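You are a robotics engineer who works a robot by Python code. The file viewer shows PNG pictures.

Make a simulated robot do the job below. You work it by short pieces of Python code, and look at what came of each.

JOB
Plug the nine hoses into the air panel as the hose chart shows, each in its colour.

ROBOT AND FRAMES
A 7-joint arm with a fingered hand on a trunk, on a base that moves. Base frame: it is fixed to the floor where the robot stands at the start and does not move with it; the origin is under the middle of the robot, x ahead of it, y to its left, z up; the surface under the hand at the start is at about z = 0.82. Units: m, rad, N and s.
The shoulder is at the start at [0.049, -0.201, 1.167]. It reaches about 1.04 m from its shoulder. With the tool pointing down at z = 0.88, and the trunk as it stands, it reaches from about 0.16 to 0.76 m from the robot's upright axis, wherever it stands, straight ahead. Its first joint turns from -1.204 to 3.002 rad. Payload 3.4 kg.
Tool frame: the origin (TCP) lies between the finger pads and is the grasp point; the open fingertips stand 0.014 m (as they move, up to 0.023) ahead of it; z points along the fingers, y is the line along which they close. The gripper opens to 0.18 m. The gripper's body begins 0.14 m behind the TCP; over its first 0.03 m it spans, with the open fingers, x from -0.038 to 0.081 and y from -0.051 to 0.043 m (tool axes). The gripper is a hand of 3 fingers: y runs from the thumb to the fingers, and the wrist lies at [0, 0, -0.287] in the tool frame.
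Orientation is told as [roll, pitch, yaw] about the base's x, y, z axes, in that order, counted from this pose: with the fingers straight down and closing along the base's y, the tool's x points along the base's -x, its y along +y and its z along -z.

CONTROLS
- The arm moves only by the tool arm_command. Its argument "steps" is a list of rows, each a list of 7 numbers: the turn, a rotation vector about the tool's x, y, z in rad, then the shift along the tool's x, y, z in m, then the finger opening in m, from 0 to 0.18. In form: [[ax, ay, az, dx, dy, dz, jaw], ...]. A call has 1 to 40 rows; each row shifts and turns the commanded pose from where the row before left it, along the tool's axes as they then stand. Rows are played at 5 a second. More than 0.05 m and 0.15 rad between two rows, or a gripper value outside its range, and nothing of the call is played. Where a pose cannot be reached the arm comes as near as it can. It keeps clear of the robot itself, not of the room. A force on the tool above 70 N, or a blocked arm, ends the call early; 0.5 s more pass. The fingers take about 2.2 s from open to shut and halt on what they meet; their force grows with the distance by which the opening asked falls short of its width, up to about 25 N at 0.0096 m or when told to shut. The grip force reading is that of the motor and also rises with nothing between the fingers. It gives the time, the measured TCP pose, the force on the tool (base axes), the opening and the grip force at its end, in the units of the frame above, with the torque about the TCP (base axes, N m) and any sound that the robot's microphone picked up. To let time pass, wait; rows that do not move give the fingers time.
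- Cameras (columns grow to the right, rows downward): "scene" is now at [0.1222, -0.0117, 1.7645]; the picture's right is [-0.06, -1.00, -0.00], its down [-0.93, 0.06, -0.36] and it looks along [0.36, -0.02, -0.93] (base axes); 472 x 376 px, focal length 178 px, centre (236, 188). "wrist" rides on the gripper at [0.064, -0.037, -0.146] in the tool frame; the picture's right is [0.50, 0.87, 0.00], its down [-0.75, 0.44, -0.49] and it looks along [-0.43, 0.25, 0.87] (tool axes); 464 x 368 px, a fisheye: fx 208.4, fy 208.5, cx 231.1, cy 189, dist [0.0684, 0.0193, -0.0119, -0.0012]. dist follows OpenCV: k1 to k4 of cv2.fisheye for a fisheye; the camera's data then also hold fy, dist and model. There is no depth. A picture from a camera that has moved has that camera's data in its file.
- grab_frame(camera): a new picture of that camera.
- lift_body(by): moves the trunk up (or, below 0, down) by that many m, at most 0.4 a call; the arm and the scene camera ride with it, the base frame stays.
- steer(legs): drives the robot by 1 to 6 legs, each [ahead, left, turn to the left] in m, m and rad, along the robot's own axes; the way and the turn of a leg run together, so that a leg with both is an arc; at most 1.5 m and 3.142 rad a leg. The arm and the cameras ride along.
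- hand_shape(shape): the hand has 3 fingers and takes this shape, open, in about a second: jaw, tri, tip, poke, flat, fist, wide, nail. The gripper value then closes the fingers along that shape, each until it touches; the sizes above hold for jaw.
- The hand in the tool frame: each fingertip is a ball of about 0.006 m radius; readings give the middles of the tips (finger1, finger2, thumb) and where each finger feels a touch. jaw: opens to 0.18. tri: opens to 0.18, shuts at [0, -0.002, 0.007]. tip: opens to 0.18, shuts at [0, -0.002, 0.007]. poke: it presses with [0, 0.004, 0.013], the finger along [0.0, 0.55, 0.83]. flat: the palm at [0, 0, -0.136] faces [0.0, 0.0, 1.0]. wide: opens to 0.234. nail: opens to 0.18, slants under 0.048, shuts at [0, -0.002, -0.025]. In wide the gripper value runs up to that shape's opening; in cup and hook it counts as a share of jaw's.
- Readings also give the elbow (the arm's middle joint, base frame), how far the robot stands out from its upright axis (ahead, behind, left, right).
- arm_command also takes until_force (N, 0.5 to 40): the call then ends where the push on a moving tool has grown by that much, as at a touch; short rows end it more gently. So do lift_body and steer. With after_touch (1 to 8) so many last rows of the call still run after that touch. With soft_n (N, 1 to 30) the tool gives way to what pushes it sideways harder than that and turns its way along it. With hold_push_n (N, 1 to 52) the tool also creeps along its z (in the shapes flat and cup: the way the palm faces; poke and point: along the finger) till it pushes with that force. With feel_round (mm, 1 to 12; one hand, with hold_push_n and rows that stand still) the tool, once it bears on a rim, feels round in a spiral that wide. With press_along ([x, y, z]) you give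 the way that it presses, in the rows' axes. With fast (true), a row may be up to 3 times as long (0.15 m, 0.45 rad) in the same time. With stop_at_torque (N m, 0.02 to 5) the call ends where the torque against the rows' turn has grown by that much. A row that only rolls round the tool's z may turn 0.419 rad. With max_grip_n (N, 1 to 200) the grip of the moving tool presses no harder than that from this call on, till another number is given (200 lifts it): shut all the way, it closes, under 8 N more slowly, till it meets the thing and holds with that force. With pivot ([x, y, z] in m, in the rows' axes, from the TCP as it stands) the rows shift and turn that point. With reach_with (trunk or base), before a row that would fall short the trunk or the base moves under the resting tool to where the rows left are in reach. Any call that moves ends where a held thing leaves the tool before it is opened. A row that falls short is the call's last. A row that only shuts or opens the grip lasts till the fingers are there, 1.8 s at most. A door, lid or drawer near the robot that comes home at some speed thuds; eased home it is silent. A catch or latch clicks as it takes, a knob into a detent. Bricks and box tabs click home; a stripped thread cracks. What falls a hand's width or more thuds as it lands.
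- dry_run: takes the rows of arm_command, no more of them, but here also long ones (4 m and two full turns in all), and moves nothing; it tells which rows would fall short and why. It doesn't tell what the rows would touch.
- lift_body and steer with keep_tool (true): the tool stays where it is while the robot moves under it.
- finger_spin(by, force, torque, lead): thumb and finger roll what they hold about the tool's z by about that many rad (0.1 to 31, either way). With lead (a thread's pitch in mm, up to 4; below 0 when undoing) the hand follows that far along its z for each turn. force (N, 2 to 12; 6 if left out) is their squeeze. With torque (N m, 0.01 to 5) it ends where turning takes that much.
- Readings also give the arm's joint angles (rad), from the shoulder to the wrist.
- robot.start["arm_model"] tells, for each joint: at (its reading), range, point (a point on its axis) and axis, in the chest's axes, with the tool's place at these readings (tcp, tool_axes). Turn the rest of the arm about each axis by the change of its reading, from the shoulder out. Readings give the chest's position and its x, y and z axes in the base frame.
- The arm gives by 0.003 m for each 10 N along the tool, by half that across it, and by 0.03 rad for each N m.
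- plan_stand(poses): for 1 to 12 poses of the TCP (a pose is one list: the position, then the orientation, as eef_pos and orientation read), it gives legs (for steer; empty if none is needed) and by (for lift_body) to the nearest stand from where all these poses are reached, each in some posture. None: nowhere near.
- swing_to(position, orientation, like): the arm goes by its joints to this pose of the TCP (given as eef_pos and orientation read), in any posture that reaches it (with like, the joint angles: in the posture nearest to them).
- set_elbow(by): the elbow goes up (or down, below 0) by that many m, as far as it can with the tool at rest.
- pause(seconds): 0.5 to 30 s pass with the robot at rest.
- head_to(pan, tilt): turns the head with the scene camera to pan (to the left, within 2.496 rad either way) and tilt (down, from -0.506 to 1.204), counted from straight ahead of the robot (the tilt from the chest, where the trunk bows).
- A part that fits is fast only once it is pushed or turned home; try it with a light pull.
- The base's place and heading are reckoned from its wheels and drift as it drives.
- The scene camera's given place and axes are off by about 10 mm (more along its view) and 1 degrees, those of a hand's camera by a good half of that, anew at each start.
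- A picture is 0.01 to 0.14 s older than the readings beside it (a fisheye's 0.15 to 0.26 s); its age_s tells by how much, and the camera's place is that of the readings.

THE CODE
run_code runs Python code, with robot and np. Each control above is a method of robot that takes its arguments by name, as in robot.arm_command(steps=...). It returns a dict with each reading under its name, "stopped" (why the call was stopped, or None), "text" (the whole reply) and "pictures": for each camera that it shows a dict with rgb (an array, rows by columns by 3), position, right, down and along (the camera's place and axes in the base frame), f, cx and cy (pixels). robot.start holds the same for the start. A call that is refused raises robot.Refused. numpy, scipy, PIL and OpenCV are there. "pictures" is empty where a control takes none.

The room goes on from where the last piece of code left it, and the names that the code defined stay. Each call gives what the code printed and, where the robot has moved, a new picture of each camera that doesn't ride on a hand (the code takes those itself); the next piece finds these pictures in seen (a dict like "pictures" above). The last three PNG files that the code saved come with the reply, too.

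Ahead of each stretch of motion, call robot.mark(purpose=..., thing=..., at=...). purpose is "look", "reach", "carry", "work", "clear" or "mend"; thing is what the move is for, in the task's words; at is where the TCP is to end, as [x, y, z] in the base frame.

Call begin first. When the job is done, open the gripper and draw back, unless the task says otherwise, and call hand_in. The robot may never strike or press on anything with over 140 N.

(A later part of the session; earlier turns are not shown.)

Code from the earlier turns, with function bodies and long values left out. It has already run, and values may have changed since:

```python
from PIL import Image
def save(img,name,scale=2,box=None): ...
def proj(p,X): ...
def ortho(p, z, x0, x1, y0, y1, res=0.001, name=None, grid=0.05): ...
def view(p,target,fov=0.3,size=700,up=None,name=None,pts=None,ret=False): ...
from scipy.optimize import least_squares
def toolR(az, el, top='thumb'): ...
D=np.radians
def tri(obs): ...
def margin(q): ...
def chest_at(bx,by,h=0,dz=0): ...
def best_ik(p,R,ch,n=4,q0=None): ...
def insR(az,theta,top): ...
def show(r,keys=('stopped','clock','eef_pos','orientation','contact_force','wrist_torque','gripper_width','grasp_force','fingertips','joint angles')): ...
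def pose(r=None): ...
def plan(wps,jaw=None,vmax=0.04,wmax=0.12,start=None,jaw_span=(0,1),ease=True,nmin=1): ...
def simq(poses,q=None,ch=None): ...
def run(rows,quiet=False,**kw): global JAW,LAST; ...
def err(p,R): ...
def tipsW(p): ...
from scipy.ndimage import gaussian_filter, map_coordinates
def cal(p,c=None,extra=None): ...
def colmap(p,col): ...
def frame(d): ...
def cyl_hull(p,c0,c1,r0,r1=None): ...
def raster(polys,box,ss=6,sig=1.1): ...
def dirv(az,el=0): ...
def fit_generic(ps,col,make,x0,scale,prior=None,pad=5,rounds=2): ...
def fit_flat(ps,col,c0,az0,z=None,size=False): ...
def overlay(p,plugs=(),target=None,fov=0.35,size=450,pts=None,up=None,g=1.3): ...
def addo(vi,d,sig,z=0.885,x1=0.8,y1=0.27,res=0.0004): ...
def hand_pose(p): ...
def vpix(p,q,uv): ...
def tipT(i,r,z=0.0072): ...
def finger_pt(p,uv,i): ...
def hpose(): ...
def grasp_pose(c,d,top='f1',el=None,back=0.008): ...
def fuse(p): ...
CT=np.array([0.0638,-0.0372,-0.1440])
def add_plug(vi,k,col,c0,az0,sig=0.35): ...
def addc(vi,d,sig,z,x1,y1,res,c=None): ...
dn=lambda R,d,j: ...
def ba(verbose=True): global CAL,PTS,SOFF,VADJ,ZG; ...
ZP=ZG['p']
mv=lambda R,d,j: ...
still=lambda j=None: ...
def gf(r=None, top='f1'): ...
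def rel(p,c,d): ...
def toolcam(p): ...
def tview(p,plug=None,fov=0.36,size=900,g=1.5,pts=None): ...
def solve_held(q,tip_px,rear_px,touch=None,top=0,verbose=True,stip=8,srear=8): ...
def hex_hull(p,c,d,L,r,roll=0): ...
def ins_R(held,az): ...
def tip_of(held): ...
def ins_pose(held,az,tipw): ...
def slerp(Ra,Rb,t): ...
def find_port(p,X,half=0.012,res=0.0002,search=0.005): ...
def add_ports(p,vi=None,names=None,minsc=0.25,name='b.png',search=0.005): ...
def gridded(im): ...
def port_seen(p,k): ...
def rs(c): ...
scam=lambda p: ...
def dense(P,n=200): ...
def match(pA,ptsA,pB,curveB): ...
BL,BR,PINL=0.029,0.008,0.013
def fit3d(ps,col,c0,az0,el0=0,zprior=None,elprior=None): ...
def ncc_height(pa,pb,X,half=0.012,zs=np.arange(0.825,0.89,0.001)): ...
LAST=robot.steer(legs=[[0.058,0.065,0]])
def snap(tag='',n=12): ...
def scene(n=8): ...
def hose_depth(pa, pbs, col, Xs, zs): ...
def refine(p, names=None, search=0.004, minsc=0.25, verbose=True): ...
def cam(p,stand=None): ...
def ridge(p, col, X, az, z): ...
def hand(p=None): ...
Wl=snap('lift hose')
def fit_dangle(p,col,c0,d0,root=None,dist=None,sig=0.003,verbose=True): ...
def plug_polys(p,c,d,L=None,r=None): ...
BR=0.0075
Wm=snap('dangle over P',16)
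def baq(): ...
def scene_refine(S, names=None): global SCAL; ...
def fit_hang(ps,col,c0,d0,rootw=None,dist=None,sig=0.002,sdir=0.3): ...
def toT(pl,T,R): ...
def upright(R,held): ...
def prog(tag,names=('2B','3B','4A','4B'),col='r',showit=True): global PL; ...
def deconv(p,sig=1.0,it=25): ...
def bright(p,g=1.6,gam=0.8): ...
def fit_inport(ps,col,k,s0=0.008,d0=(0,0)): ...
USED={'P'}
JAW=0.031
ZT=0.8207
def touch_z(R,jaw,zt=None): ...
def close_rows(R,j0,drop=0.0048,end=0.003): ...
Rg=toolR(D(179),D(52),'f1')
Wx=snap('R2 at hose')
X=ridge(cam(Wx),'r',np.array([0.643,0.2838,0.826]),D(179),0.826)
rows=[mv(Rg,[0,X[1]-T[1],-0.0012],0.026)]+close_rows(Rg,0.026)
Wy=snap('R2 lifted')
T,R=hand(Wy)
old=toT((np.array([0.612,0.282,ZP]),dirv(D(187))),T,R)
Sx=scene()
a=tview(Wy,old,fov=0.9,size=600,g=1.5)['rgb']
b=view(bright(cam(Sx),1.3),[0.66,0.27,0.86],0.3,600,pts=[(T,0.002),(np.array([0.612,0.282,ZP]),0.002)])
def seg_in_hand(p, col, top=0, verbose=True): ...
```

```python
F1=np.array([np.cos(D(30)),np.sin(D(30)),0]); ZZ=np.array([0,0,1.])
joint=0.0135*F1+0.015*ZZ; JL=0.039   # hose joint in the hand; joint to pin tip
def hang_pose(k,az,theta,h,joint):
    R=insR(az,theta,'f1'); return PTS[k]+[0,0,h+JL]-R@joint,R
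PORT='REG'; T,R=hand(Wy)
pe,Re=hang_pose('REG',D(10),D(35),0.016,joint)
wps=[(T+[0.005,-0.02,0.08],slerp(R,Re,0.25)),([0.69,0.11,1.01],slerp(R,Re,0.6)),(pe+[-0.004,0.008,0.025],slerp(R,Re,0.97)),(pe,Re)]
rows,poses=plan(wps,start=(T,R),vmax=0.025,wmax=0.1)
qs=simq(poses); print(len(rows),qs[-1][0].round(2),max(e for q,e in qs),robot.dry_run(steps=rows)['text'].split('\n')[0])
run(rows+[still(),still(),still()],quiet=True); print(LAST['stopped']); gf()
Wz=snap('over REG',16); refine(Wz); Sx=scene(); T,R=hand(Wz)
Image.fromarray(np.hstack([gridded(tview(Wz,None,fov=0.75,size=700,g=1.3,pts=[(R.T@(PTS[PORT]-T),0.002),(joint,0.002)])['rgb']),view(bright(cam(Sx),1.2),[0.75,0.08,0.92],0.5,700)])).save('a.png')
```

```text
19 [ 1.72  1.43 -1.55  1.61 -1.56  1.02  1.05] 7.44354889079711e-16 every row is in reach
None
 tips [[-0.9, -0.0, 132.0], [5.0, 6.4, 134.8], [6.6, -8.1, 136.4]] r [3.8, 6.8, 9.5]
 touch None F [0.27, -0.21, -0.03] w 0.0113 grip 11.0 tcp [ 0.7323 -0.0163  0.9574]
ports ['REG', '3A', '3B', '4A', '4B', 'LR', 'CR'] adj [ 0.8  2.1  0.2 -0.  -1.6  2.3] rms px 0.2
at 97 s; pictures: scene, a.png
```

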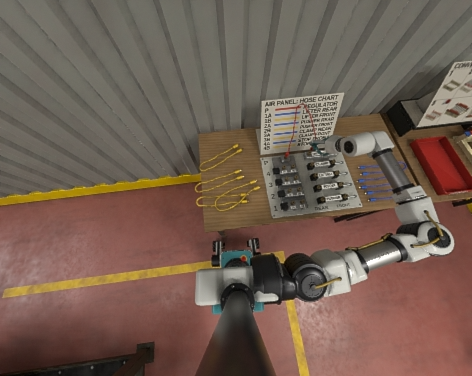

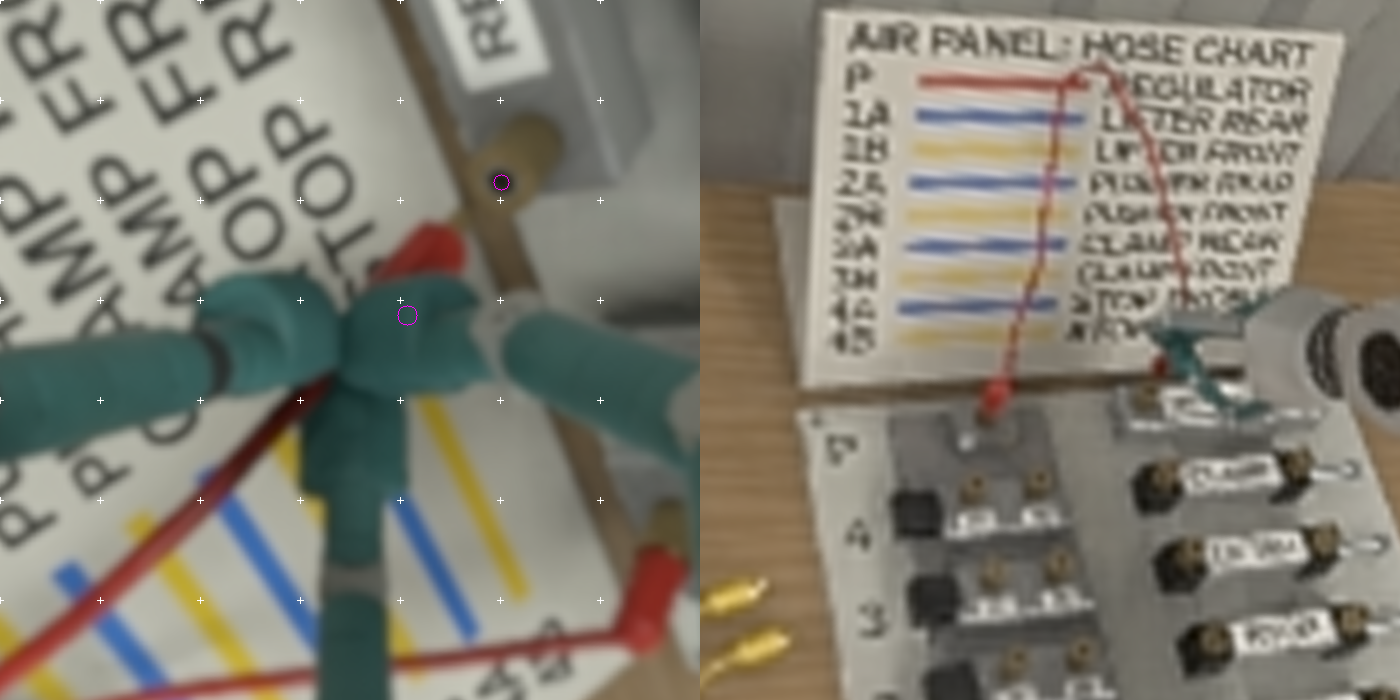

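```python
def seg_joint(p,col,ahead=0.019):
    pts=seg_in_hand(p,col,verbose=False); pts=pts[pts[:,0]<0.027]
    # line through the pinch (3 mm to the under side, z 6.3 mm) and the hose behind it
    u0,z0=0.003,0.0063; v=pts.mean(0)-[u0,z0]; th=np.arctan2(v[0],-v[1])
    j=-u0*F1+z0*ZZ+ahead*(np.sin(th)*F1+np.cos(th)*ZZ); print('segment %.0f deg, joint'%np.degrees(th),(j*1000).round(1)); return j,th
def fit_plumb(p,col,joint,extra=(),sj=0.002,sd=0.07):
    T,R=hand(p); jw=T+R@joint; JC=JL-PINL-BL/2
    def mk(x): d=np.array([x[3],x[4],-1.]); d/=np.linalg.norm(d); return x[:3]+d*JC,d,BL,BR
    x,cost=fit_generic([cam(p),*extra],col,mk,[*jw,0,0],[1e-3]*3+[0.05]*2,prior=lambda x:np.r_[(x[:3]-jw)/sj,x[3:]/sd]*0.6,pad=7); c,d,_,_=mk(x)
    print('joint off',((x[:3]-jw)*1000).round(1),'dir',d.round(3),'tip-port',((c+d*(BL/2+PINL)-PTS[PORT])*1000).round(1),round(cost,2)); return c,d
joint,th=seg_joint(Wz,'r')
PL=fit_plumb(Wz,'r',joint)
def look(p,PL,fov=0.3,size=550,g=1.6):
    tg=PL[0]+0.02*PL[1]; Image.fromarray(np.hstack([gridded(view(bright(deconv(cam(p),1.0,8),g),tg,fov,size)),overlay(cam(p),[PL],target=tg,fov=fov,size=size,pts=[(PTS[PORT],0.003)],g=g)])).save('a.png')
    return view(cam(p),tg,fov,size,ret=True)
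q=look(Wz,PL)
```

```text
segment 39 deg, joint [ 7.7  4.5 21.1]
joint off [-0.2  0.8 -0.3] dir [ 0.029  0.006 -1.   ] tip-port [ 6.5  3.3 13. ] 1.32
at 97 s; pictures: a.png
```

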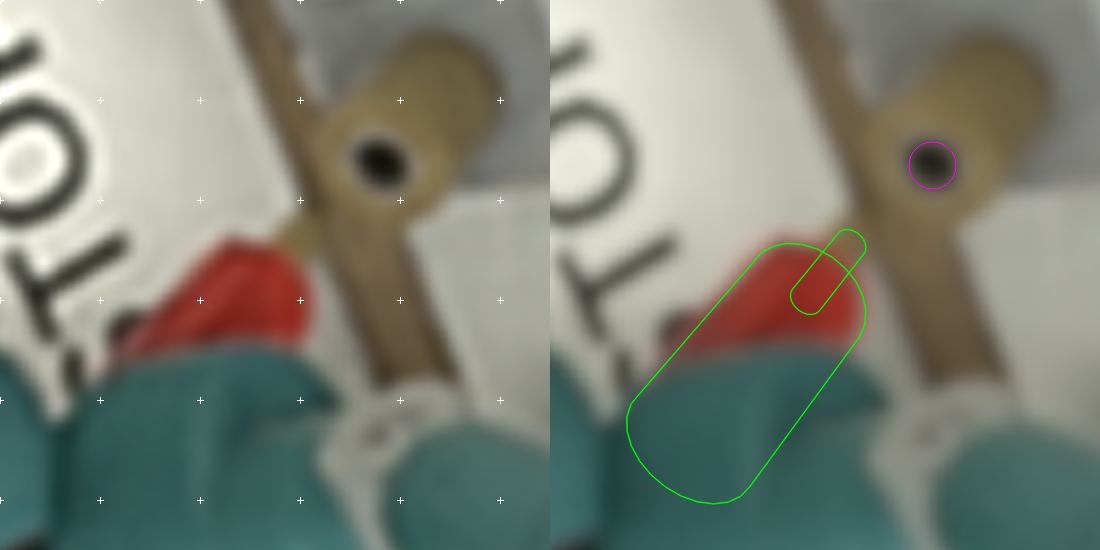

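```python
PINL=0.014; JL=0.040
def enter_rows(p,PL,first=0.003):
    T,R=hand(p); tip=PL[0]+PL[1]*(BL/2+PINL); Pp=PTS[PORT]
    los=tip-cam(p)['position']; los/=np.linalg.norm(los)
    a=T+(Pp-los*0.005-tip); b=T+(Pp+los*0.001-tip)
    r1,_=plan([(a,R)],start=(T,R),vmax=0.006,ease=False)
    r2,_=plan([(b,R),(b-[0,0,first],R)],start=(a,R),vmax=0.002,ease=False)
    return r1+[still()]+r2
T,R=hand(Wz); HELD=toT(PL,T,R)
robot.mark(purpose='work',thing='push red plug into the regulator port',at=[float(v) for v in T+PTS[PORT]-(PL[0]+PL[1]*BL/2)])
run(enter_rows(Wz,PL)+[still(),still()],quiet=True); gf()
W_=prog('REG mouth',names=['3A','3B','4A','4B','LR','CR'])
```

```text
tips [[-0.9, -0.0, 116.4], [5.0, 6.4, 119.2], [6.6, -8.1, 120.8]] r [3.8, 6.8, 9.5]
 touch None F [0.03, -0.15, 0.53] w 0.0113 grip 10.9 tcp [ 0.7266 -0.0179  0.9418]
if rigid: tip-port [ 0.6  0.2 -2.5]
at 99 s; pictures: scene, a.png
```

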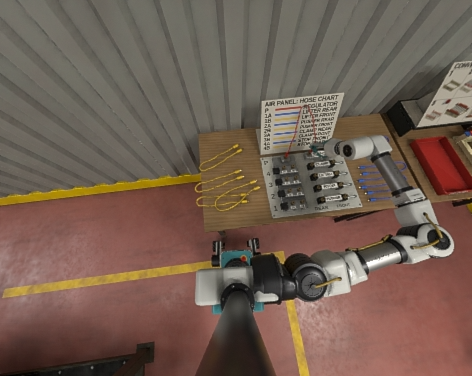

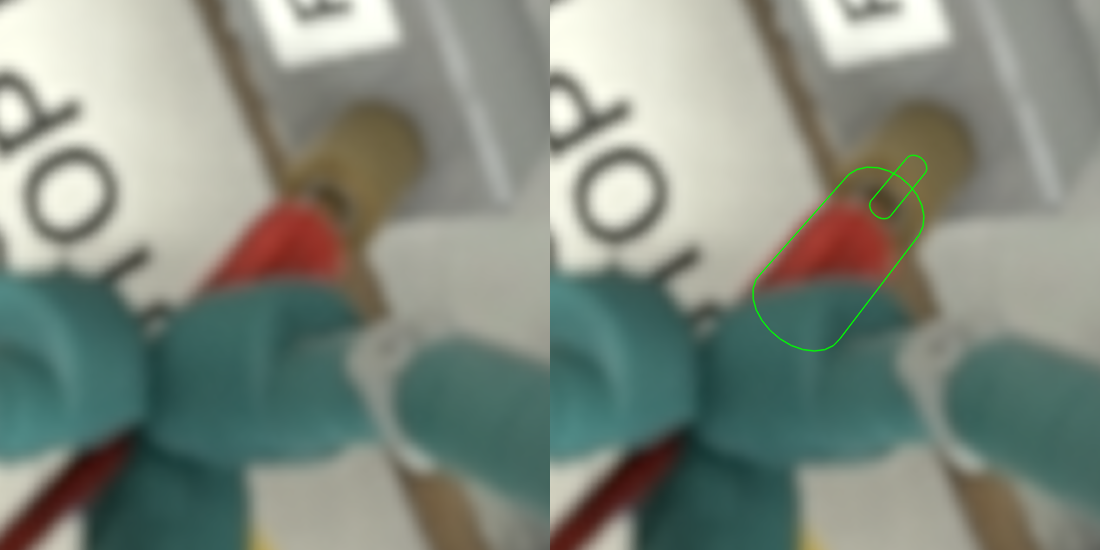

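```python
T,R=hand(W_)
run([mv(R,[0,0,-0.0015],JAW)]*8+[still(),still()],quiet=True,until_force=16); print(LAST['stopped'],LAST.get('heard')); gf()
W_=prog('REG push',names=['3A','3B','4A','4B','LR','CR']); PL=fit_inport([cam(W_)],'r','REG',0.006); seg_joint(W_,'r');
```

```text
None None
 tips [[0.4, 0.1, 108.0], [5.0, 5.2, 109.8], [5.7, -7.4, 111.2]] r [2.2, 5.9, 8.4]
 touch None F [-0.09, 0.39, 6.05] w 0.0105 grip 24.4 tcp [ 0.7256 -0.0174  0.9323]
if rigid: tip-port [  1.    0.4 -10.9]
REG stands out 2.4 mm dir [-0.2  -0.21 -0.96] 1.0
segment 41 deg, joint [ 8.2  4.7 20.7]
at 102 s; pictures: scene, a.png
```

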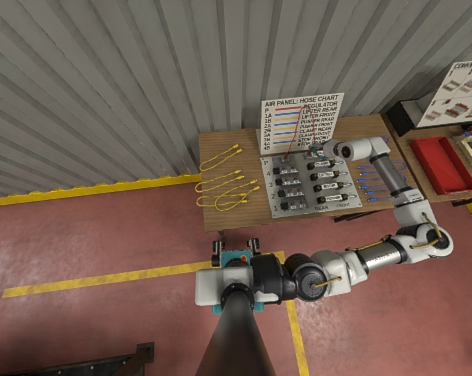

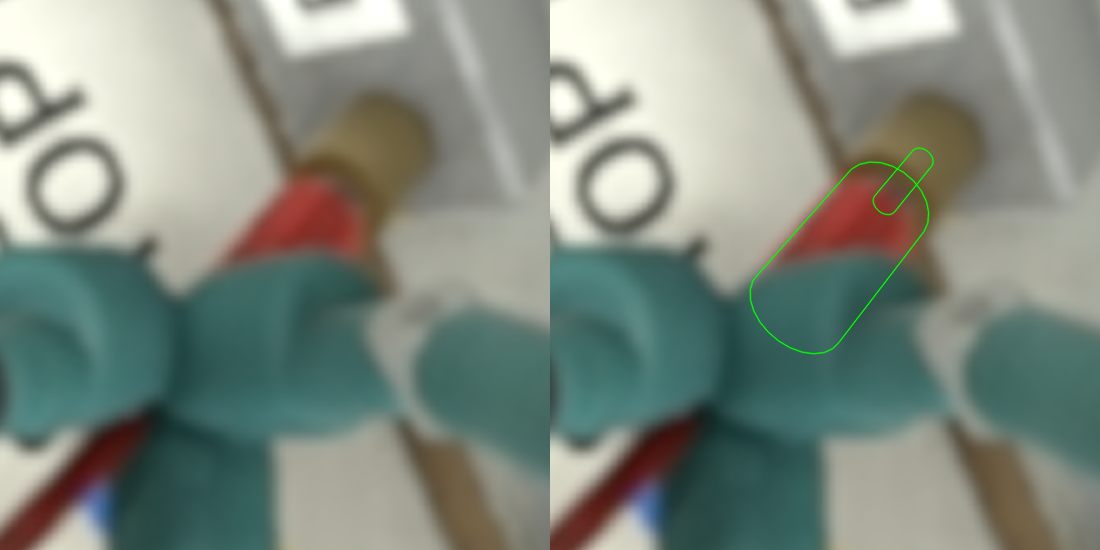

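```python
run([mv(R,[0,0,-0.0015],JAW)]*9,quiet=True,until_force=11); print(LAST['stopped'],LAST.get('heard'),LAST['contact_force']); gf()
W_=prog('REG home',names=['3A','3B','4A','4B','LR','CR'])
```

```text
None snap [0.0, -2.1, 11.5]
 tips [[0.8, 0.2, 100.8], [7.4, 5.0, 102.9], [5.7, -7.4, 103.0]] r [1.3, 7.3, 8.4]
 touch None F [0.0, -2.1, 11.5] w 0.0107 grip 25.3 tcp [ 0.7292 -0.0173  0.9241]
if rigid: tip-port [  1.8   0.6 -19.7]
at 104 s; pictures: scene, a.png
```

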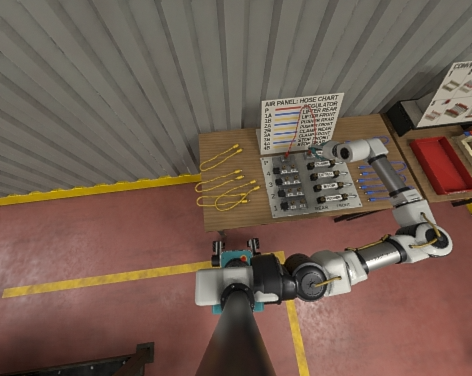

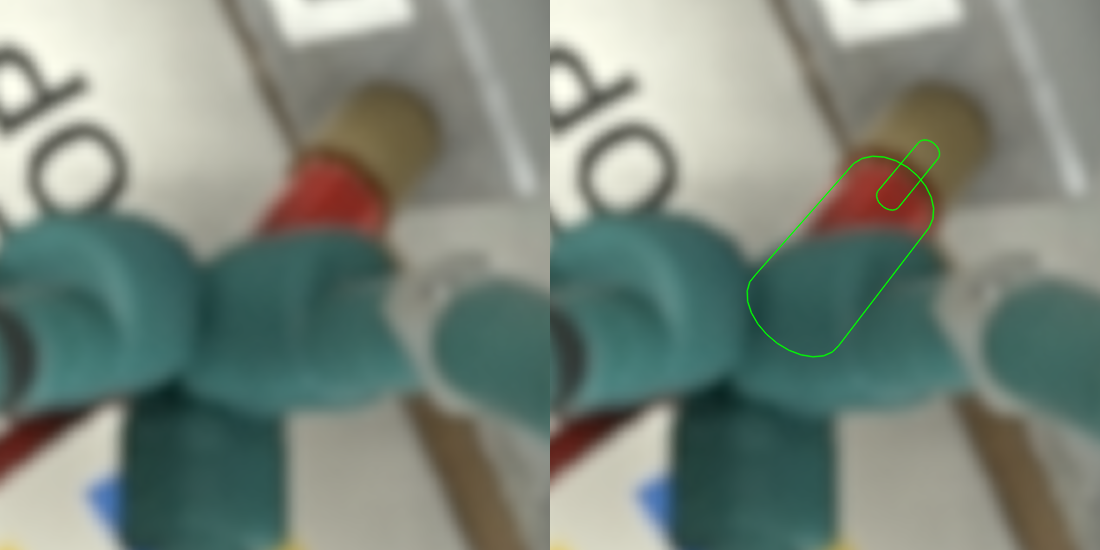

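```python
USED|={'REG'}
import itertools
CON={'1A':'LR','1B':'LF','2A':'PR','2B':'PF','3A':'CR','3B':'CF','4A':'SF','4B':'SR'}
def legs(a,b,side):
    A,B=PTS[a][:2],PTS[b][:2]; d=np.linalg.norm(B-A); u=(B-A)/d; n=np.array([-u[1],u[0]])*side
    hgt=np.sqrt(0.245**2-((d-0.05)/2)**2); M=(A+B)/2+n*hgt
    return [(A,M-u*0.025),(B,M+u*0.025),(M-u*0.025,M+u*0.025)]
def dseg(P,s): a,b=s; t=np.clip((P-a)@(b-a)/((b-a)@(b-a)),0,1); return np.linalg.norm(P-a-t*(b-a))
clr={(a,s,c):min(dseg(PTS[k][:2],sg) for k in (c,CON[c]) for sg in legs(a,CON[a],s)) for a in CON for s in (1,-1) for c in CON if c!=a}
res=[]
for order in itertools.permutations(CON):
    if order[0][1]!='B': continue
    sw=sum(order[i][1]!=order[i+1][1] for i in range(7))
    if sw>3: continue
    sides=[];cs=[]
    for i,a in enumerate(order[:-1]):
        o=[(min(clr[a,s,c] for c in order[i+1:])-(0.004 if s<0 else 0),s) for s in (1,-1)]; c,s=max(o); cs.append(c); sides.append(s)
    res.append((sum(np.exp(-np.array(cs)/0.012))+0.02*sw,sw,order,sides,np.round(np.array(cs)*1000)))
res.sort(key=lambda r:r[0])
for w in (1,2,3):
    for r in [r for r in res if r[1]==w][:3]: print(round(r[0],2),*r[1:])
```

```text
1.0 1 ('1B', '2B', '4B', '3B', '1A', '4A', '3A', '2A') [1, -1, 1, 1, -1, 1, 1] [ 5. 46. 16. 50. 46. 68. 68.]
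1.0 1 ('1B', '2B', '4B', '3B', '4A', '1A', '3A', '2A') [1, -1, 1, 1, 1, -1, 1] [ 5. 46. 16. 50. 68. 46. 68.]
1.0 1 ('1B', '2B', '4B', '3B', '4A', '3A', '1A', '2A') [1, -1, 1, 1, 1, 1, -1] [ 5. 46. 16. 50. 68. 68. 46.]
1.02 2 ('1B', '4B', '3B', '1A', '2A', '4A', '3A', '2B') [1, 1, 1, -1, -1, 1, 1] [ 5. 16. 50. 46. 46. 68. 84.]
1.02 2 ('1B', '4B', '3B', '1A', '4A', '2A', '3A', '2B') [1, 1, 1, -1, 1, -1, 1] [ 5. 16. 50. 46. 68. 46. 84.]
1.02 2 ('1B', '4B', '3B', '4A', '1A', '2A', '3A', '2B') [1, 1, 1, 1, -1, -1, 1] [ 5. 16. 50. 68. 46. 46. 84.]
1.03 3 ('1B', '4B', '3B', '1A', '4A', '3A', '2B', '2A') [1, 1, 1, -1, 1, 1, 1] [ 5. 16. 50. 46. 68. 68. 50.]
1.03 3 ('1B', '4B', '3B', '4A', '1A', '3A', '2B', '2A') [1, 1, 1, 1, -1, 1, 1] [ 5. 16. 50. 68. 46. 68. 50.]
1.03 3 ('1B', '4B', '3B', '4A', '3A', '1A', '2B', '2A') [1, 1, 1, 1, 1, -1, 1] [ 5. 16. 50. 68. 68. 46. 50.]
at 104 s; pictures: none, as the robot has not moved
```

```python
print('      ',*['%4s'%c for c in CON])
for a in CON:
    for s in (1,-1): print(a,'far ' if s>0 else 'near',*['%4d'%(clr[a,s,c]*1000) if c!=a else '   -' for c in CON])
```

```text
1A   1B   2A   2B   3A   3B   4A   4B
1A far     -   49   24   71   49   55   22    2
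1A near    -   25   49   61   68  109   86   24
1B far    49    -   44    5    8   10   34   15
1B near   49    -   59   10  137   67    5  116
2A far    19   83    -   39   29    1   82    9
2A near   10   59    -   49   67   84  135   67
2B far    42   14   49    -    0   22    7   84
2B near   56    7   49    -   84   67   67  108
3A far    68  137   67   84    -   50   10   59
3A near    9   43   30    1    -   39   68   20
3B far   108   67   84   67   50    -   57    7
3B near   84    7    1   21   50    -   14   41
4A far   111    7  135   67   68   14    -   26
4A near   21   27    5   35    7   42    -   49
4B far    39   56   67  109   44   15   49    -
4B near    3   16   40   44    0   40   40    -
at 104 s; pictures: none, as the robot has not moved
```

```python
TOP='f1'; PICK_EL=D(52); BEHIND=0.015
def release_to(pre,Rg,jaw=0.04,high=1.0,back=0.045,mid=None,vmax=0.04,dry=False):
    global JAW
    T,R=hand(); j0=JAW
    r1=[mv(R,[0,0,0.003],0.022),mv(R,-R[:,2]*0.006+[0,0,0.002],0.034)]; T1=T+[0,0,0.005]-R[:,2]*0.006; JAW=0.034
    a=T1-R[:,2]*back+[0,0,0.01]; m=(a+pre)/2; m[2]=max(high,a[2]+0.01)
    wps=[(a,slerp(R,Rg,0.04))]+(mid or [(m,slerp(R,Rg,0.55))])+[(pre+[0,0,0.02],slerp(R,Rg,0.97)),(pre,Rg)]
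    rows,poses=plan(wps,jaw=jaw,start=(T1,R),vmax=vmax,wmax=0.135); JAW=j0
    return r1,rows,poses
def check(rows,poses=None):
    t=robot.dry_run(steps=rows[:40])['text'].split('\n'); t=[l for l in t if not l.startswith('fingertips')]
    if poses is not None: qs=simq(poses); t.append('model: end %s err %.4f'%(qs[-1][0].round(2),max(e for q,e in qs)))
    print(len(rows),' | '.join(t)); return t[0].startswith('every row')
def pre_pose(c,az,el=None,k=0.3):
    Rg=toolR(az,el or PICK_EL,TOP); G=np.array(c,float)-dirv(az)*0.012; G[2]=c[2]+0.012
    return G+Rg@(CT*k),Rg
pre,Rg=pre_pose(np.r_[PTS['yc'][:2],ZP],D(-62))
r1,rows,poses=release_to(pre,Rg)
if check(r1+rows,poses):
    robot.mark(purpose='clear',thing='red hose',at=[float(v) for v in poses[2][0]]); run(r1,quiet=True)
    robot.mark(purpose='reach',thing='yellow hose for 4B, first plug',at=[float(v) for v in pre]); run(rows+[still(0.04)]*2,quiet=True); print(LAST['stopped'])
    W_=snap('pre yc'); Sx=scene()
    ortho(bright(cam(W_),1.2),ZP,0.44,0.66,0.23,0.47,0.0003,'a.png',grid=0.02)
    save(np.clip(Sx['rgb'],0,255),'s.png',4,(190,85,400,235))
```

```text
21 every row is in reach | model: end [ 2.02  0.21 -2.08  1.91 -1.65  1.66  0.61] err 0.0000
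None
at 109 s; pictures: scene, a.png, s.png
```

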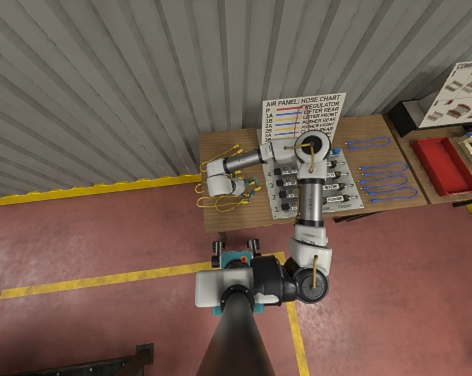

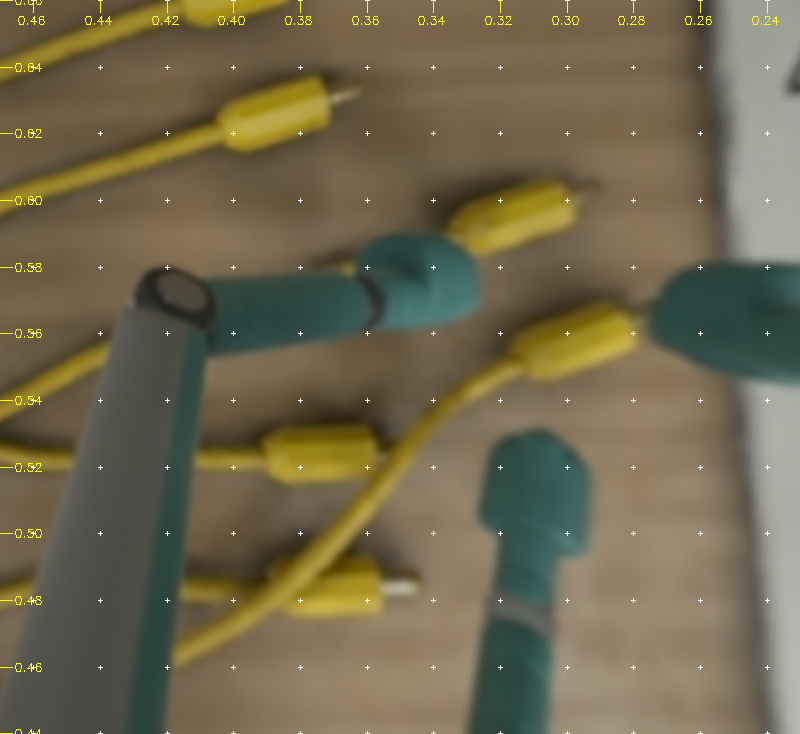

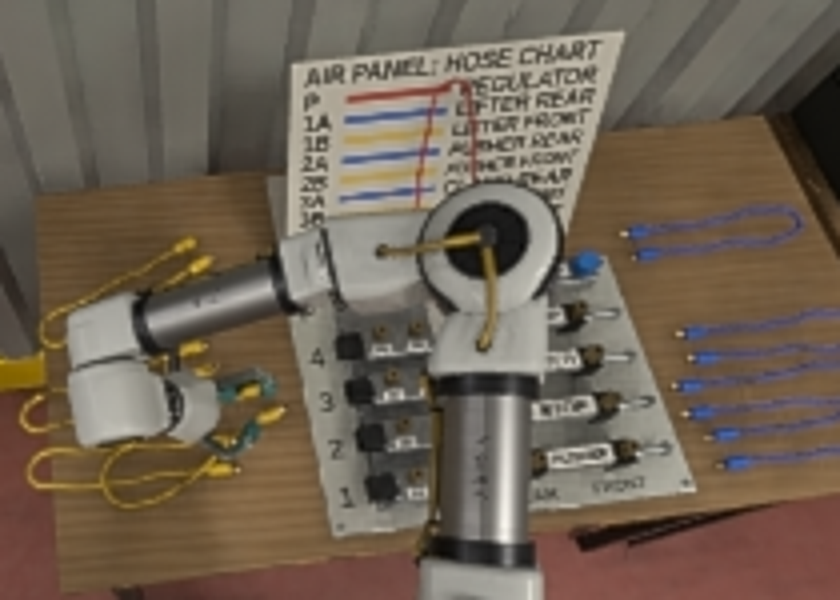

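```python
def find_pinch(p,col,c0,az0,zs=None,hz=None,showit=True,others=()):
    zs=ZT if zs is None else zs; z=zs+0.007; q=cam(p)
    x,cost=fit_flat([q,*others],col,c0,az0,z=z); c=np.array([x[0],x[1],z]); d=dirv(x[2]); rear=c-d*(BL/2+0.001)
    pts=[rear]; a=x[2]; hz=hz if hz is not None else zs+0.0055
    for i in range(4):
        X=pts[-1]-dirv(a)*(0.008 if i==0 else 0.006); X[2]=hz; X=ridge(q,col,X,a,hz)
        if np.linalg.norm(X)<0.1: print('hose hidden at',i); X=pts[-1]-dirv(a)*0.006
        pts.append(X); v=pts[0]-X; a=np.arctan2(v[1],v[0]) if i>0 else a
    pts=np.array(pts); v=pts[0]-pts[-1]; a=np.arctan2(v[1],v[0]); G=pts[2]+dirv(a)*((rear-pts[2])@dirv(a)-BEHIND)
    print('plug',c.round(4),'az %.0f hose az %.0f'%(np.degrees(x[2]),np.degrees(a)),'pinch',G.round(4),'cost',round(cost,1))
    if showit:
        l=np.cross([0,0,1.],dirv(a)); f=[(G+s*l*0.016-dirv(a)*0.003+[0,0,0.002],0.0064) for s in(1,-1)]
        Image.fromarray(overlay(q,[(c,d)],target=G,fov=0.6,size=560,pts=[(X,0.001) for X in pts]+[(G,0.003)]+f,g=1.2)).save('a.png')
    return G,a
G,a=find_pinch(W_,'y',(0.557,0.298),D(-70),hz=0.828)
```

```text
plug [0.5575 0.2997 0.8277] az -69 hose az -59 pinch [0.5453 0.3277 0.828 ] cost 5.5
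at 109 s; pictures: a.png
```

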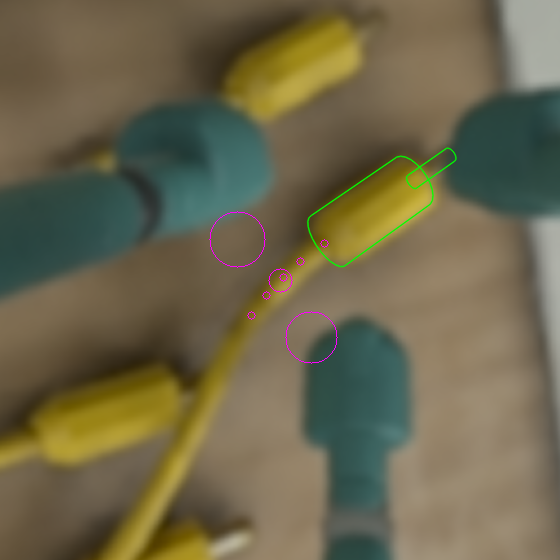

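```python
def pinch(G,a,col,thing,zs=None,el=None,lift=0.045,j0=0.026,press=0.002,liftdir=None,zmid=None):
    global JAW
    T,R=hand(); Rg=toolR(a,el or PICK_EL,TOP); P=np.array(G,float); P[2]=touch_z(Rg,j0,zs) if zmid is None else zmid-(Rg@tipT(1,j0/2+0.0063,0.007))[2]
    robot.mark(purpose='reach',thing=thing,at=[float(v) for v in P])
    r1,_=plan([(P+[0,0,0.018],Rg),(P+[0,0,0.003],Rg)],jaw=j0,start=(T,R),vmax=0.014,wmax=0.1,jaw_span=(0,0.8)); JAW=j0
    r1+=[mv(Rg,[0,0,-0.003],j0),mv(Rg,[0,0,-press],j0),still(j0)]
    if not check(r1): return False
    run(r1+close_rows(Rg,j0),quiet=True); print(LAST['stopped'],'w',LAST['gripper_width'],'grip',LAST['grasp_force'],'F',LAST['contact_force'])
    if LAST['stopped']: return False
    v=np.array(liftdir if liftdir is not None else [0,0,1.])*lift
    robot.mark(purpose='carry',thing=thing,at=[float(x) for x in P+v])
    run([mv(Rg,v*w,JAW) for w in (0.15,0.33,0.34,0.18)]+[still(),still()],quiet=True); print(LAST['stopped'],'w',LAST['gripper_width'],'grip',LAST['grasp_force'],LAST['fingertips'])
    W=snap('lifted'); pts=seg_in_hand(W,col,verbose=False); print('hose line',(pts[:5]*1000).round(1).tolist() if len(pts) else None)
    Image.fromarray(tview(W,fov=0.9,size=500,g=1.3)['rgb']).save('a.png'); return True
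pinch(G,a,'y','yellow hose for 4B, first plug')
```

```text
8 every row is in reach
None w 0.013 grip 23.7 F [-2.0, 0.8, 8.1]
None w 0.0092 grip 10.7 [[0.0045, 0.0019, 0.005], [-0.0069, 0.0034, 0.0059], [-0.0003, -0.0069, 0.0053]]
hose line [[14.0, -16.5], [17.0, -24.5], [20.0, -31.6], [23.0, -37.8], [26.0, -43.7]]
at 114 s; pictures: scene, a.png
```

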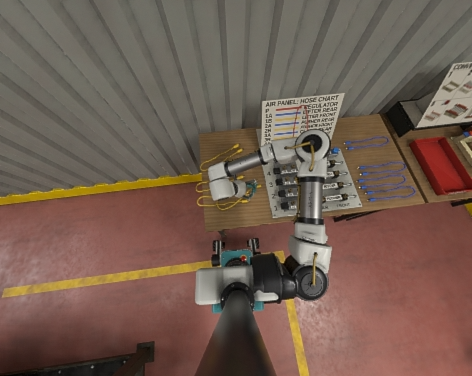

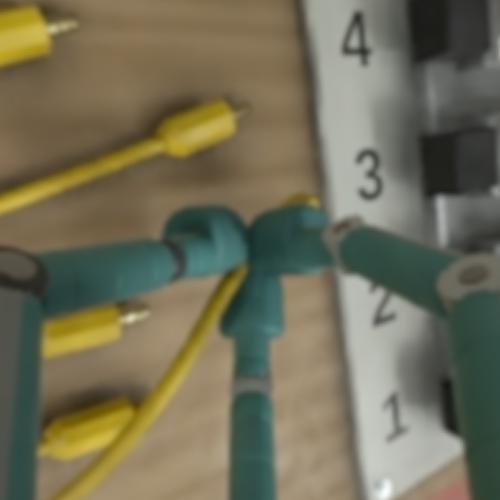

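```python
J0=0.0095*F1+0.0205*ZZ
def carry(k,az,col,mids,theta=D(38),h=0.016,thing='',vmax=0.028,joint=None):
    global PORT
    PORT=k; T,R=hand(); pe,Re=hang_pose(k,az,theta,h,J0 if joint is None else joint)
    wps=[(np.array(m[:3],float),slerp(R,Re,m[3])) for m in mids]+[(pe+[0,0,0.012],slerp(R,Re,0.98)),(pe,Re)]
    rows,poses=plan(wps,start=(T,R),vmax=vmax,wmax=0.11)
    if not check(rows,poses): return None
    robot.mark(purpose='carry',thing=thing,at=[float(v) for v in pe])
    run(rows+[still()]*3,quiet=True); print(LAST['stopped'],'w',LAST['gripper_width'],'grip',LAST['grasp_force'],'F',LAST.get('mean force'))
    return over(col)
def over(col):
    global Sx
    W=snap('over '+PORT,16); refine(W); Sx=scene(); T,R=hand(W)
    Image.fromarray(np.hstack([tview(W,None,fov=0.75,size=560,g=1.3,pts=[(R.T@(PTS[PORT]-T),0.002)])['rgb'],view(bright(cam(Sx),1.2),[0.62,0.08,0.87],0.75,560,up=[1,0,0])])).save('s.png')
    return W
W_=carry('4B',D(100),'y',[(0.572,0.265,0.955,0.4),(0.635,0.135,0.978,0.85)],thing='yellow hose, first plug to 4B')
```

```text
16 every row is in reach | model: end [ 1.64  1.14 -1.62  1.11 -0.9   1.64 -0.73] err 0.0000
None w 0.009 grip 11.2 F [0.11, 0.1, -0.41]
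ports ['2A', '2B', '4A', '4B', 'PR', 'SR', 'LR', 'CR'] adj [ 0.1  0.9 -0.1 -1.6  1.1  0.1] rms px 0.23
at 119 s; pictures: scene, s.png
```

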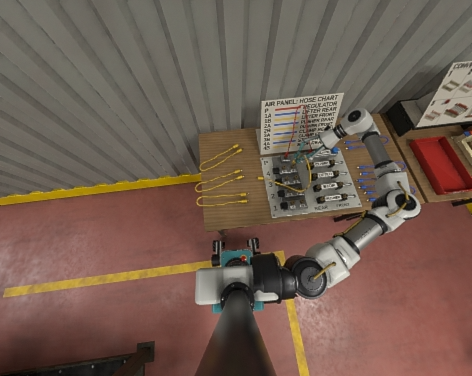

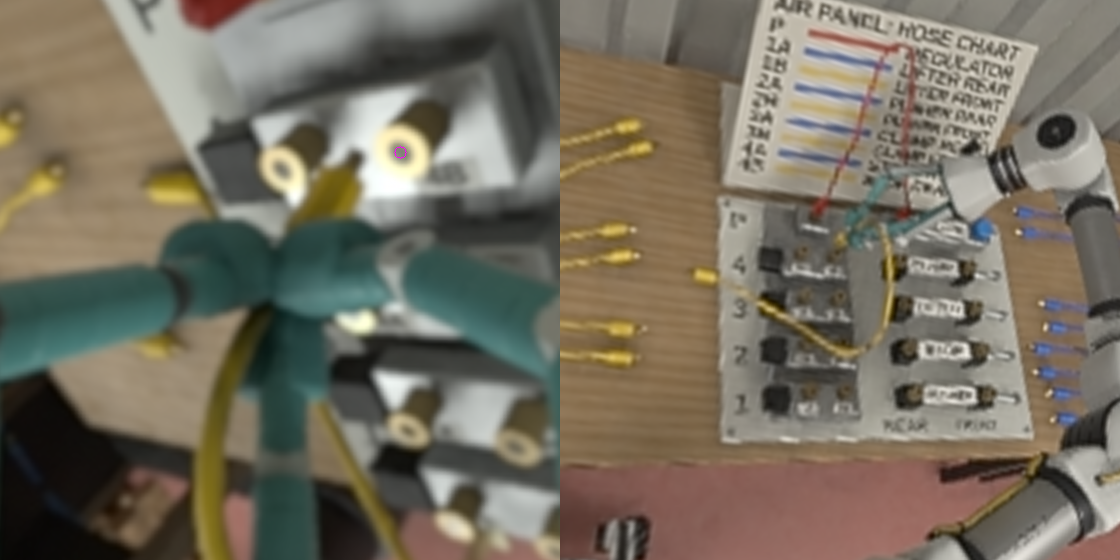

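```python
PINCH=-0.002*F1+0.0063*ZZ
def fit_plumb(p,col,tip_px=None,q=None,extra=(),sd=0.08,ahead=0.019,init=None):
    T,R=hand(p); jw=T+R@J0; pw=T+R@PINCH; JC=JL-PINL-BL/2
    def mk(x): d=np.array([x[3],x[4],-1.]); d/=np.linalg.norm(d); return x[:3]+d*JC,d,BL,BR
    def pr(x):
        c,d,_,_=mk(x); r=np.r_[(x[:3]-jw)/0.006,(np.linalg.norm(x[:3]-pw)-ahead)/0.001,x[3:]/sd]*0.6
        if tip_px is not None: r=np.r_[r,(proj(q,c+d*(BL/2+PINL-0.0015))-tip_px)/5.0]
        return r
    best=None
    for off in ([init] if init is not None else [np.zeros(3),R@(-0.005*F1),R@(0.004*F1)]):
        x,cost=fit_generic([cam(p),*extra],col,mk,[*(jw+off),0,0],[1e-3]*3+[0.05]*2,prior=pr,pad=6)
        if best is None or cost<best[1]: best=(x,cost)
    x,cost=best; c,d,_,_=mk(x)
    print('joint in hand',((R.T@(x[:3]-T))*1000).round(1),'dir',d.round(3),'tip-port',((c+d*(BL/2+PINL)-PTS[PORT])*1000).round(1),round(cost,2)); return c,d
PL=fit_plumb(W_,'y'); q=look(W_,PL,g=1.3)
```

```text
joint in hand [10.3  5.5 20.5] dir [ 0.036  0.303 -0.952] tip-port [ 3.7 10.6 15.4] 4.71
at 119 s; pictures: a.png
```

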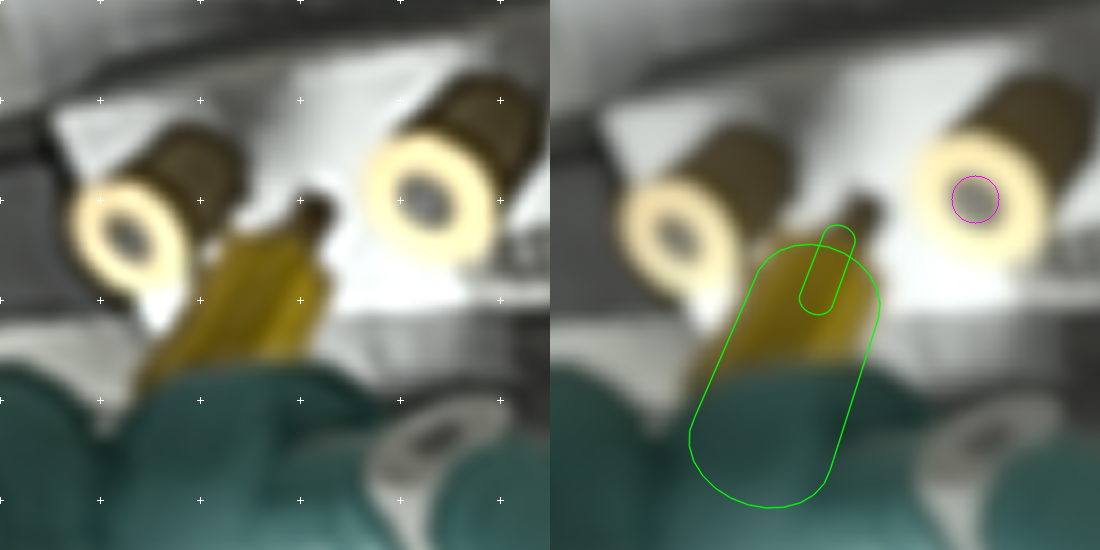

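```python
def solve_plumb(p,q,tip_px,axis_px,width=None,ahead=0.019,sd=0.15):
    T,R=hand(p); jw=T+R@J0; pw=T+R@PINCH; JC=JL-PINL-BL/2; tip_px=np.array(tip_px,float); axis_px=np.array(axis_px,float)
    def un(x): d=np.array([x[3],x[4],-1.]); d/=np.linalg.norm(d); return x[:3],d
    def r(x):
        j,d=un(x); a=proj(q,j+d*(JL-0.002)); b=proj(q,j); n=np.array([-(b-a)[1],(b-a)[0]])/np.linalg.norm(b-a)
        return np.r_[(a-tip_px)/3,(axis_px-a)@n/5,(j-jw)/0.005,(np.linalg.norm(j-pw)-ahead)/0.001,x[3:]/sd]
    x=least_squares(r,[*jw,0,0],x_scale=[1e-3]*3+[0.05]*2).x; j,d=un(x); c=j+d*JC
    print('joint in hand',((R.T@(j-T))*1000).round(1),'dir',d.round(3),'tip-port',((j+d*JL-PTS[PORT])*1000).round(1)); return c,d
PL=solve_plumb(W_,q,(316,209),(227,360)); look(W_,PL,g=1.3);
```

```text
joint in hand [ 9.3  2.8 21.3] dir [ 0.12   0.083 -0.989] tip-port [ 8.5  4.4 14.6]
at 119 s; pictures: a.png
```

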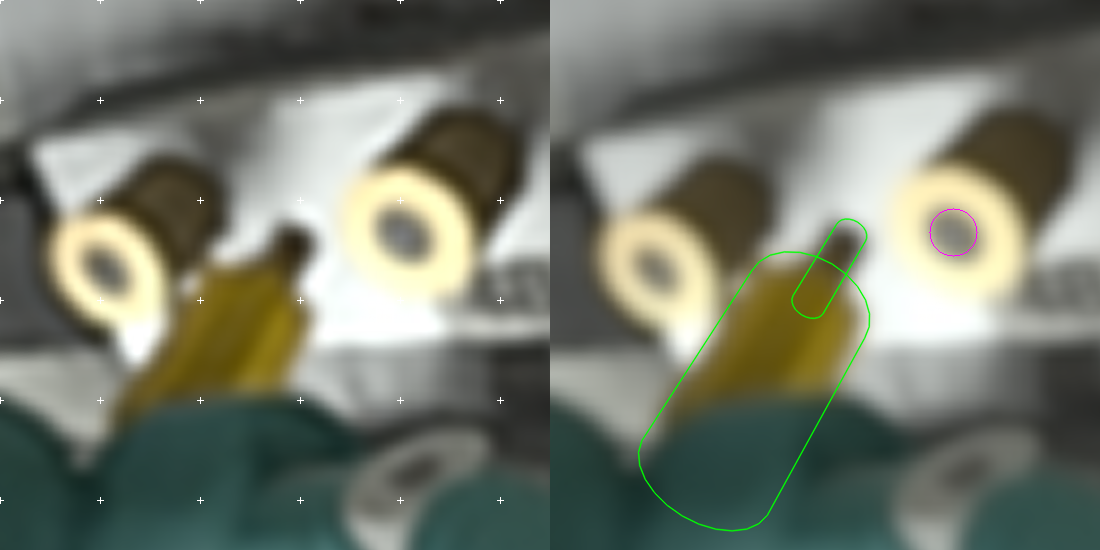

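```python
import inspect
print(J0,PINCH,CT,F1,BEHIND,PICK_EL)
q=look(W_,PL)
```

```text
[0.00822724 0.00475    0.0205    ] [-0.00173205 -0.001       0.0063    ] [ 0.0638 -0.0372 -0.144 ] [0.8660254 0.5       0.       ] 0.015 0.9075712110370514
at 119 s; pictures: a.png
```

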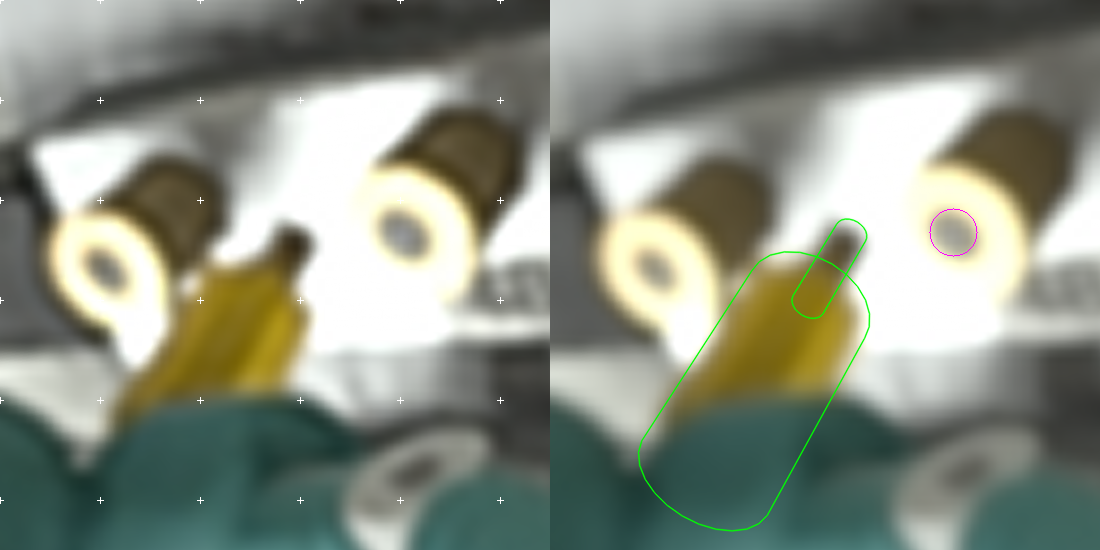

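```python
qq=cam(W_)
for k in PTS:
    print(k, proj(q,PTS[k]).round(0), end='; ')
Image.fromarray(np.hstack([tview(W_,None,fov=1.1,size=600,g=1.3)['rgb'],view(bright(cam(scene()),1.2),[0.62,0.08,0.87],0.75,600,up=[1,0,0])])).save('s.png')
```

```text
1A [ 553. 1225.]; 1B [ 820. 1289.]; 2A [429. 959.]; 2B [ 706. 1000.]; 3A [282. 645.]; 3B [570. 654.]; 4A [107. 270.]; 4B [403. 232.]; CF [4166. -235.]; CR [1424.  108.]; LF [3737.  767.]; LR [1517.  692.]; P [  45. -208.]; PF [3257. 1886.]; PR [1635. 1492.]; REG [1331. -702.]; SF [3453. 1422.]; SR [1583. 1138.]; r1 [-73. 873.]; r2 [ 21. 980.]; s2 [225. 741.]; s3 [ 99. 488.]; s4 [-41. 197.]; sFL [-348. -282.]; sFR [10017. -5065.]; sNL [ 334. 1064.]; ya [-514.  286.]; yb [-256.  395.]; yc [-148.  530.]; yd [-618.  152.];
at 119 s; pictures: s.png
```

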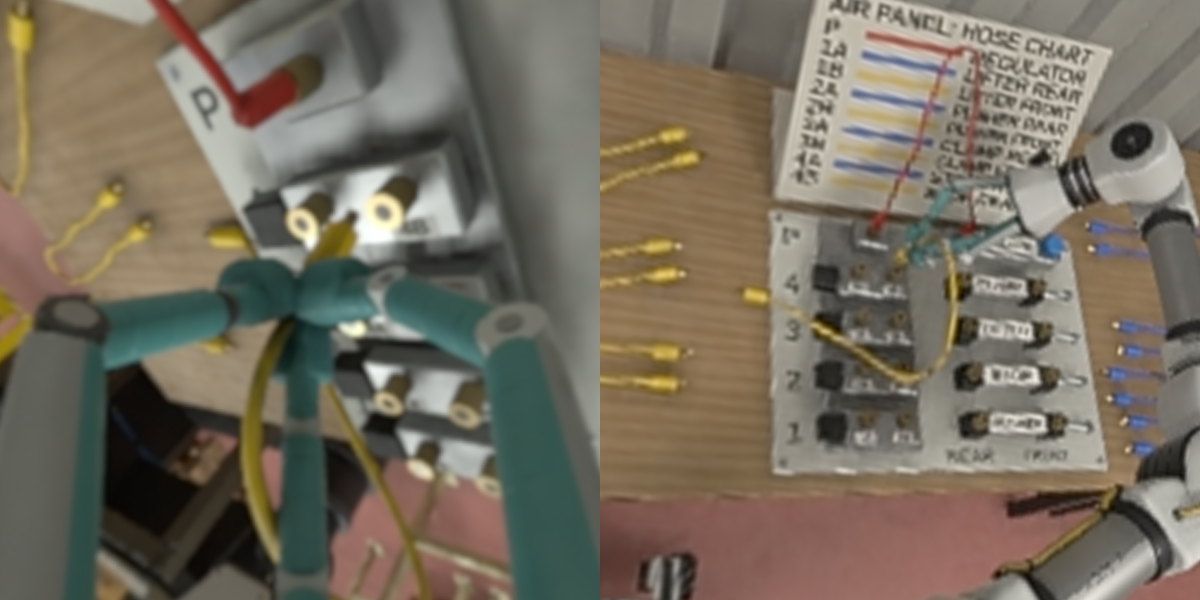

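```python
T,R=hand(W_); HELD=toT(PL,T,R)
robot.mark(purpose='work',thing='yellow hose plug into 4B',at=[float(v) for v in T+PTS['4B']-[0,0,0.014]-(PL[0]+PL[1]*(BL/2+PINL))])
run(enter_rows(W_,PL)+[still(),still()],quiet=True); print(LAST['stopped'],LAST.get('mean force'),LAST['gripper_width'],LAST['grasp_force'])
W=prog('4B enter',names=['4A','2B','2A'],col='y')
```

```text
None [-0.4, -0.18, 2.57] 0.0089 24.9
if rigid: tip-port [ 0.1  0.3 -2.1]
at 121 s; pictures: scene, a.png
```

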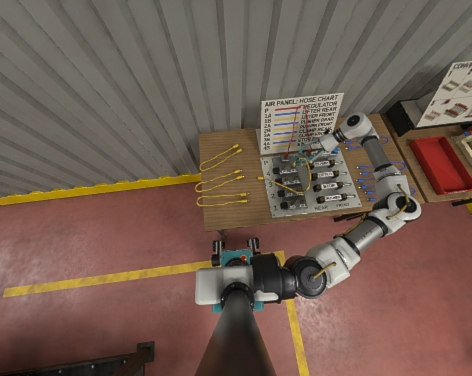

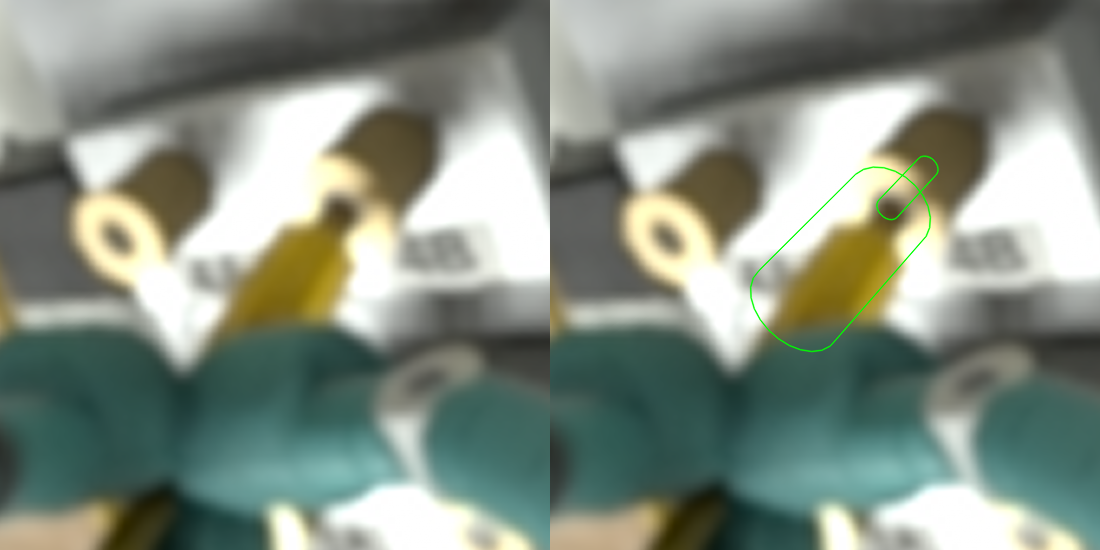

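```python
T,R=hand(W)
rows=[mv(R,[0.0014,0.0009,-0.001],JAW)]*3+[mv(R,[0,0,-0.0015],JAW)]*6
run(rows+[still(),still()],quiet=True,until_force=16); print(LAST['stopped'],LAST.get('mean force'),LAST['contact_force'],LAST['gripper_width'],LAST['grasp_force'],LAST.get('heard'))
W=prog('4B push',names=['4A','2B','2A'],col='y')
```

```text
None [0.08, 0.62, 12.87] [0.9, -0.5, 12.6] 0.0093 25.0 None
if rigid: tip-port [ 5.3  3.3 -9. ]
at 124 s; pictures: scene, a.png
```

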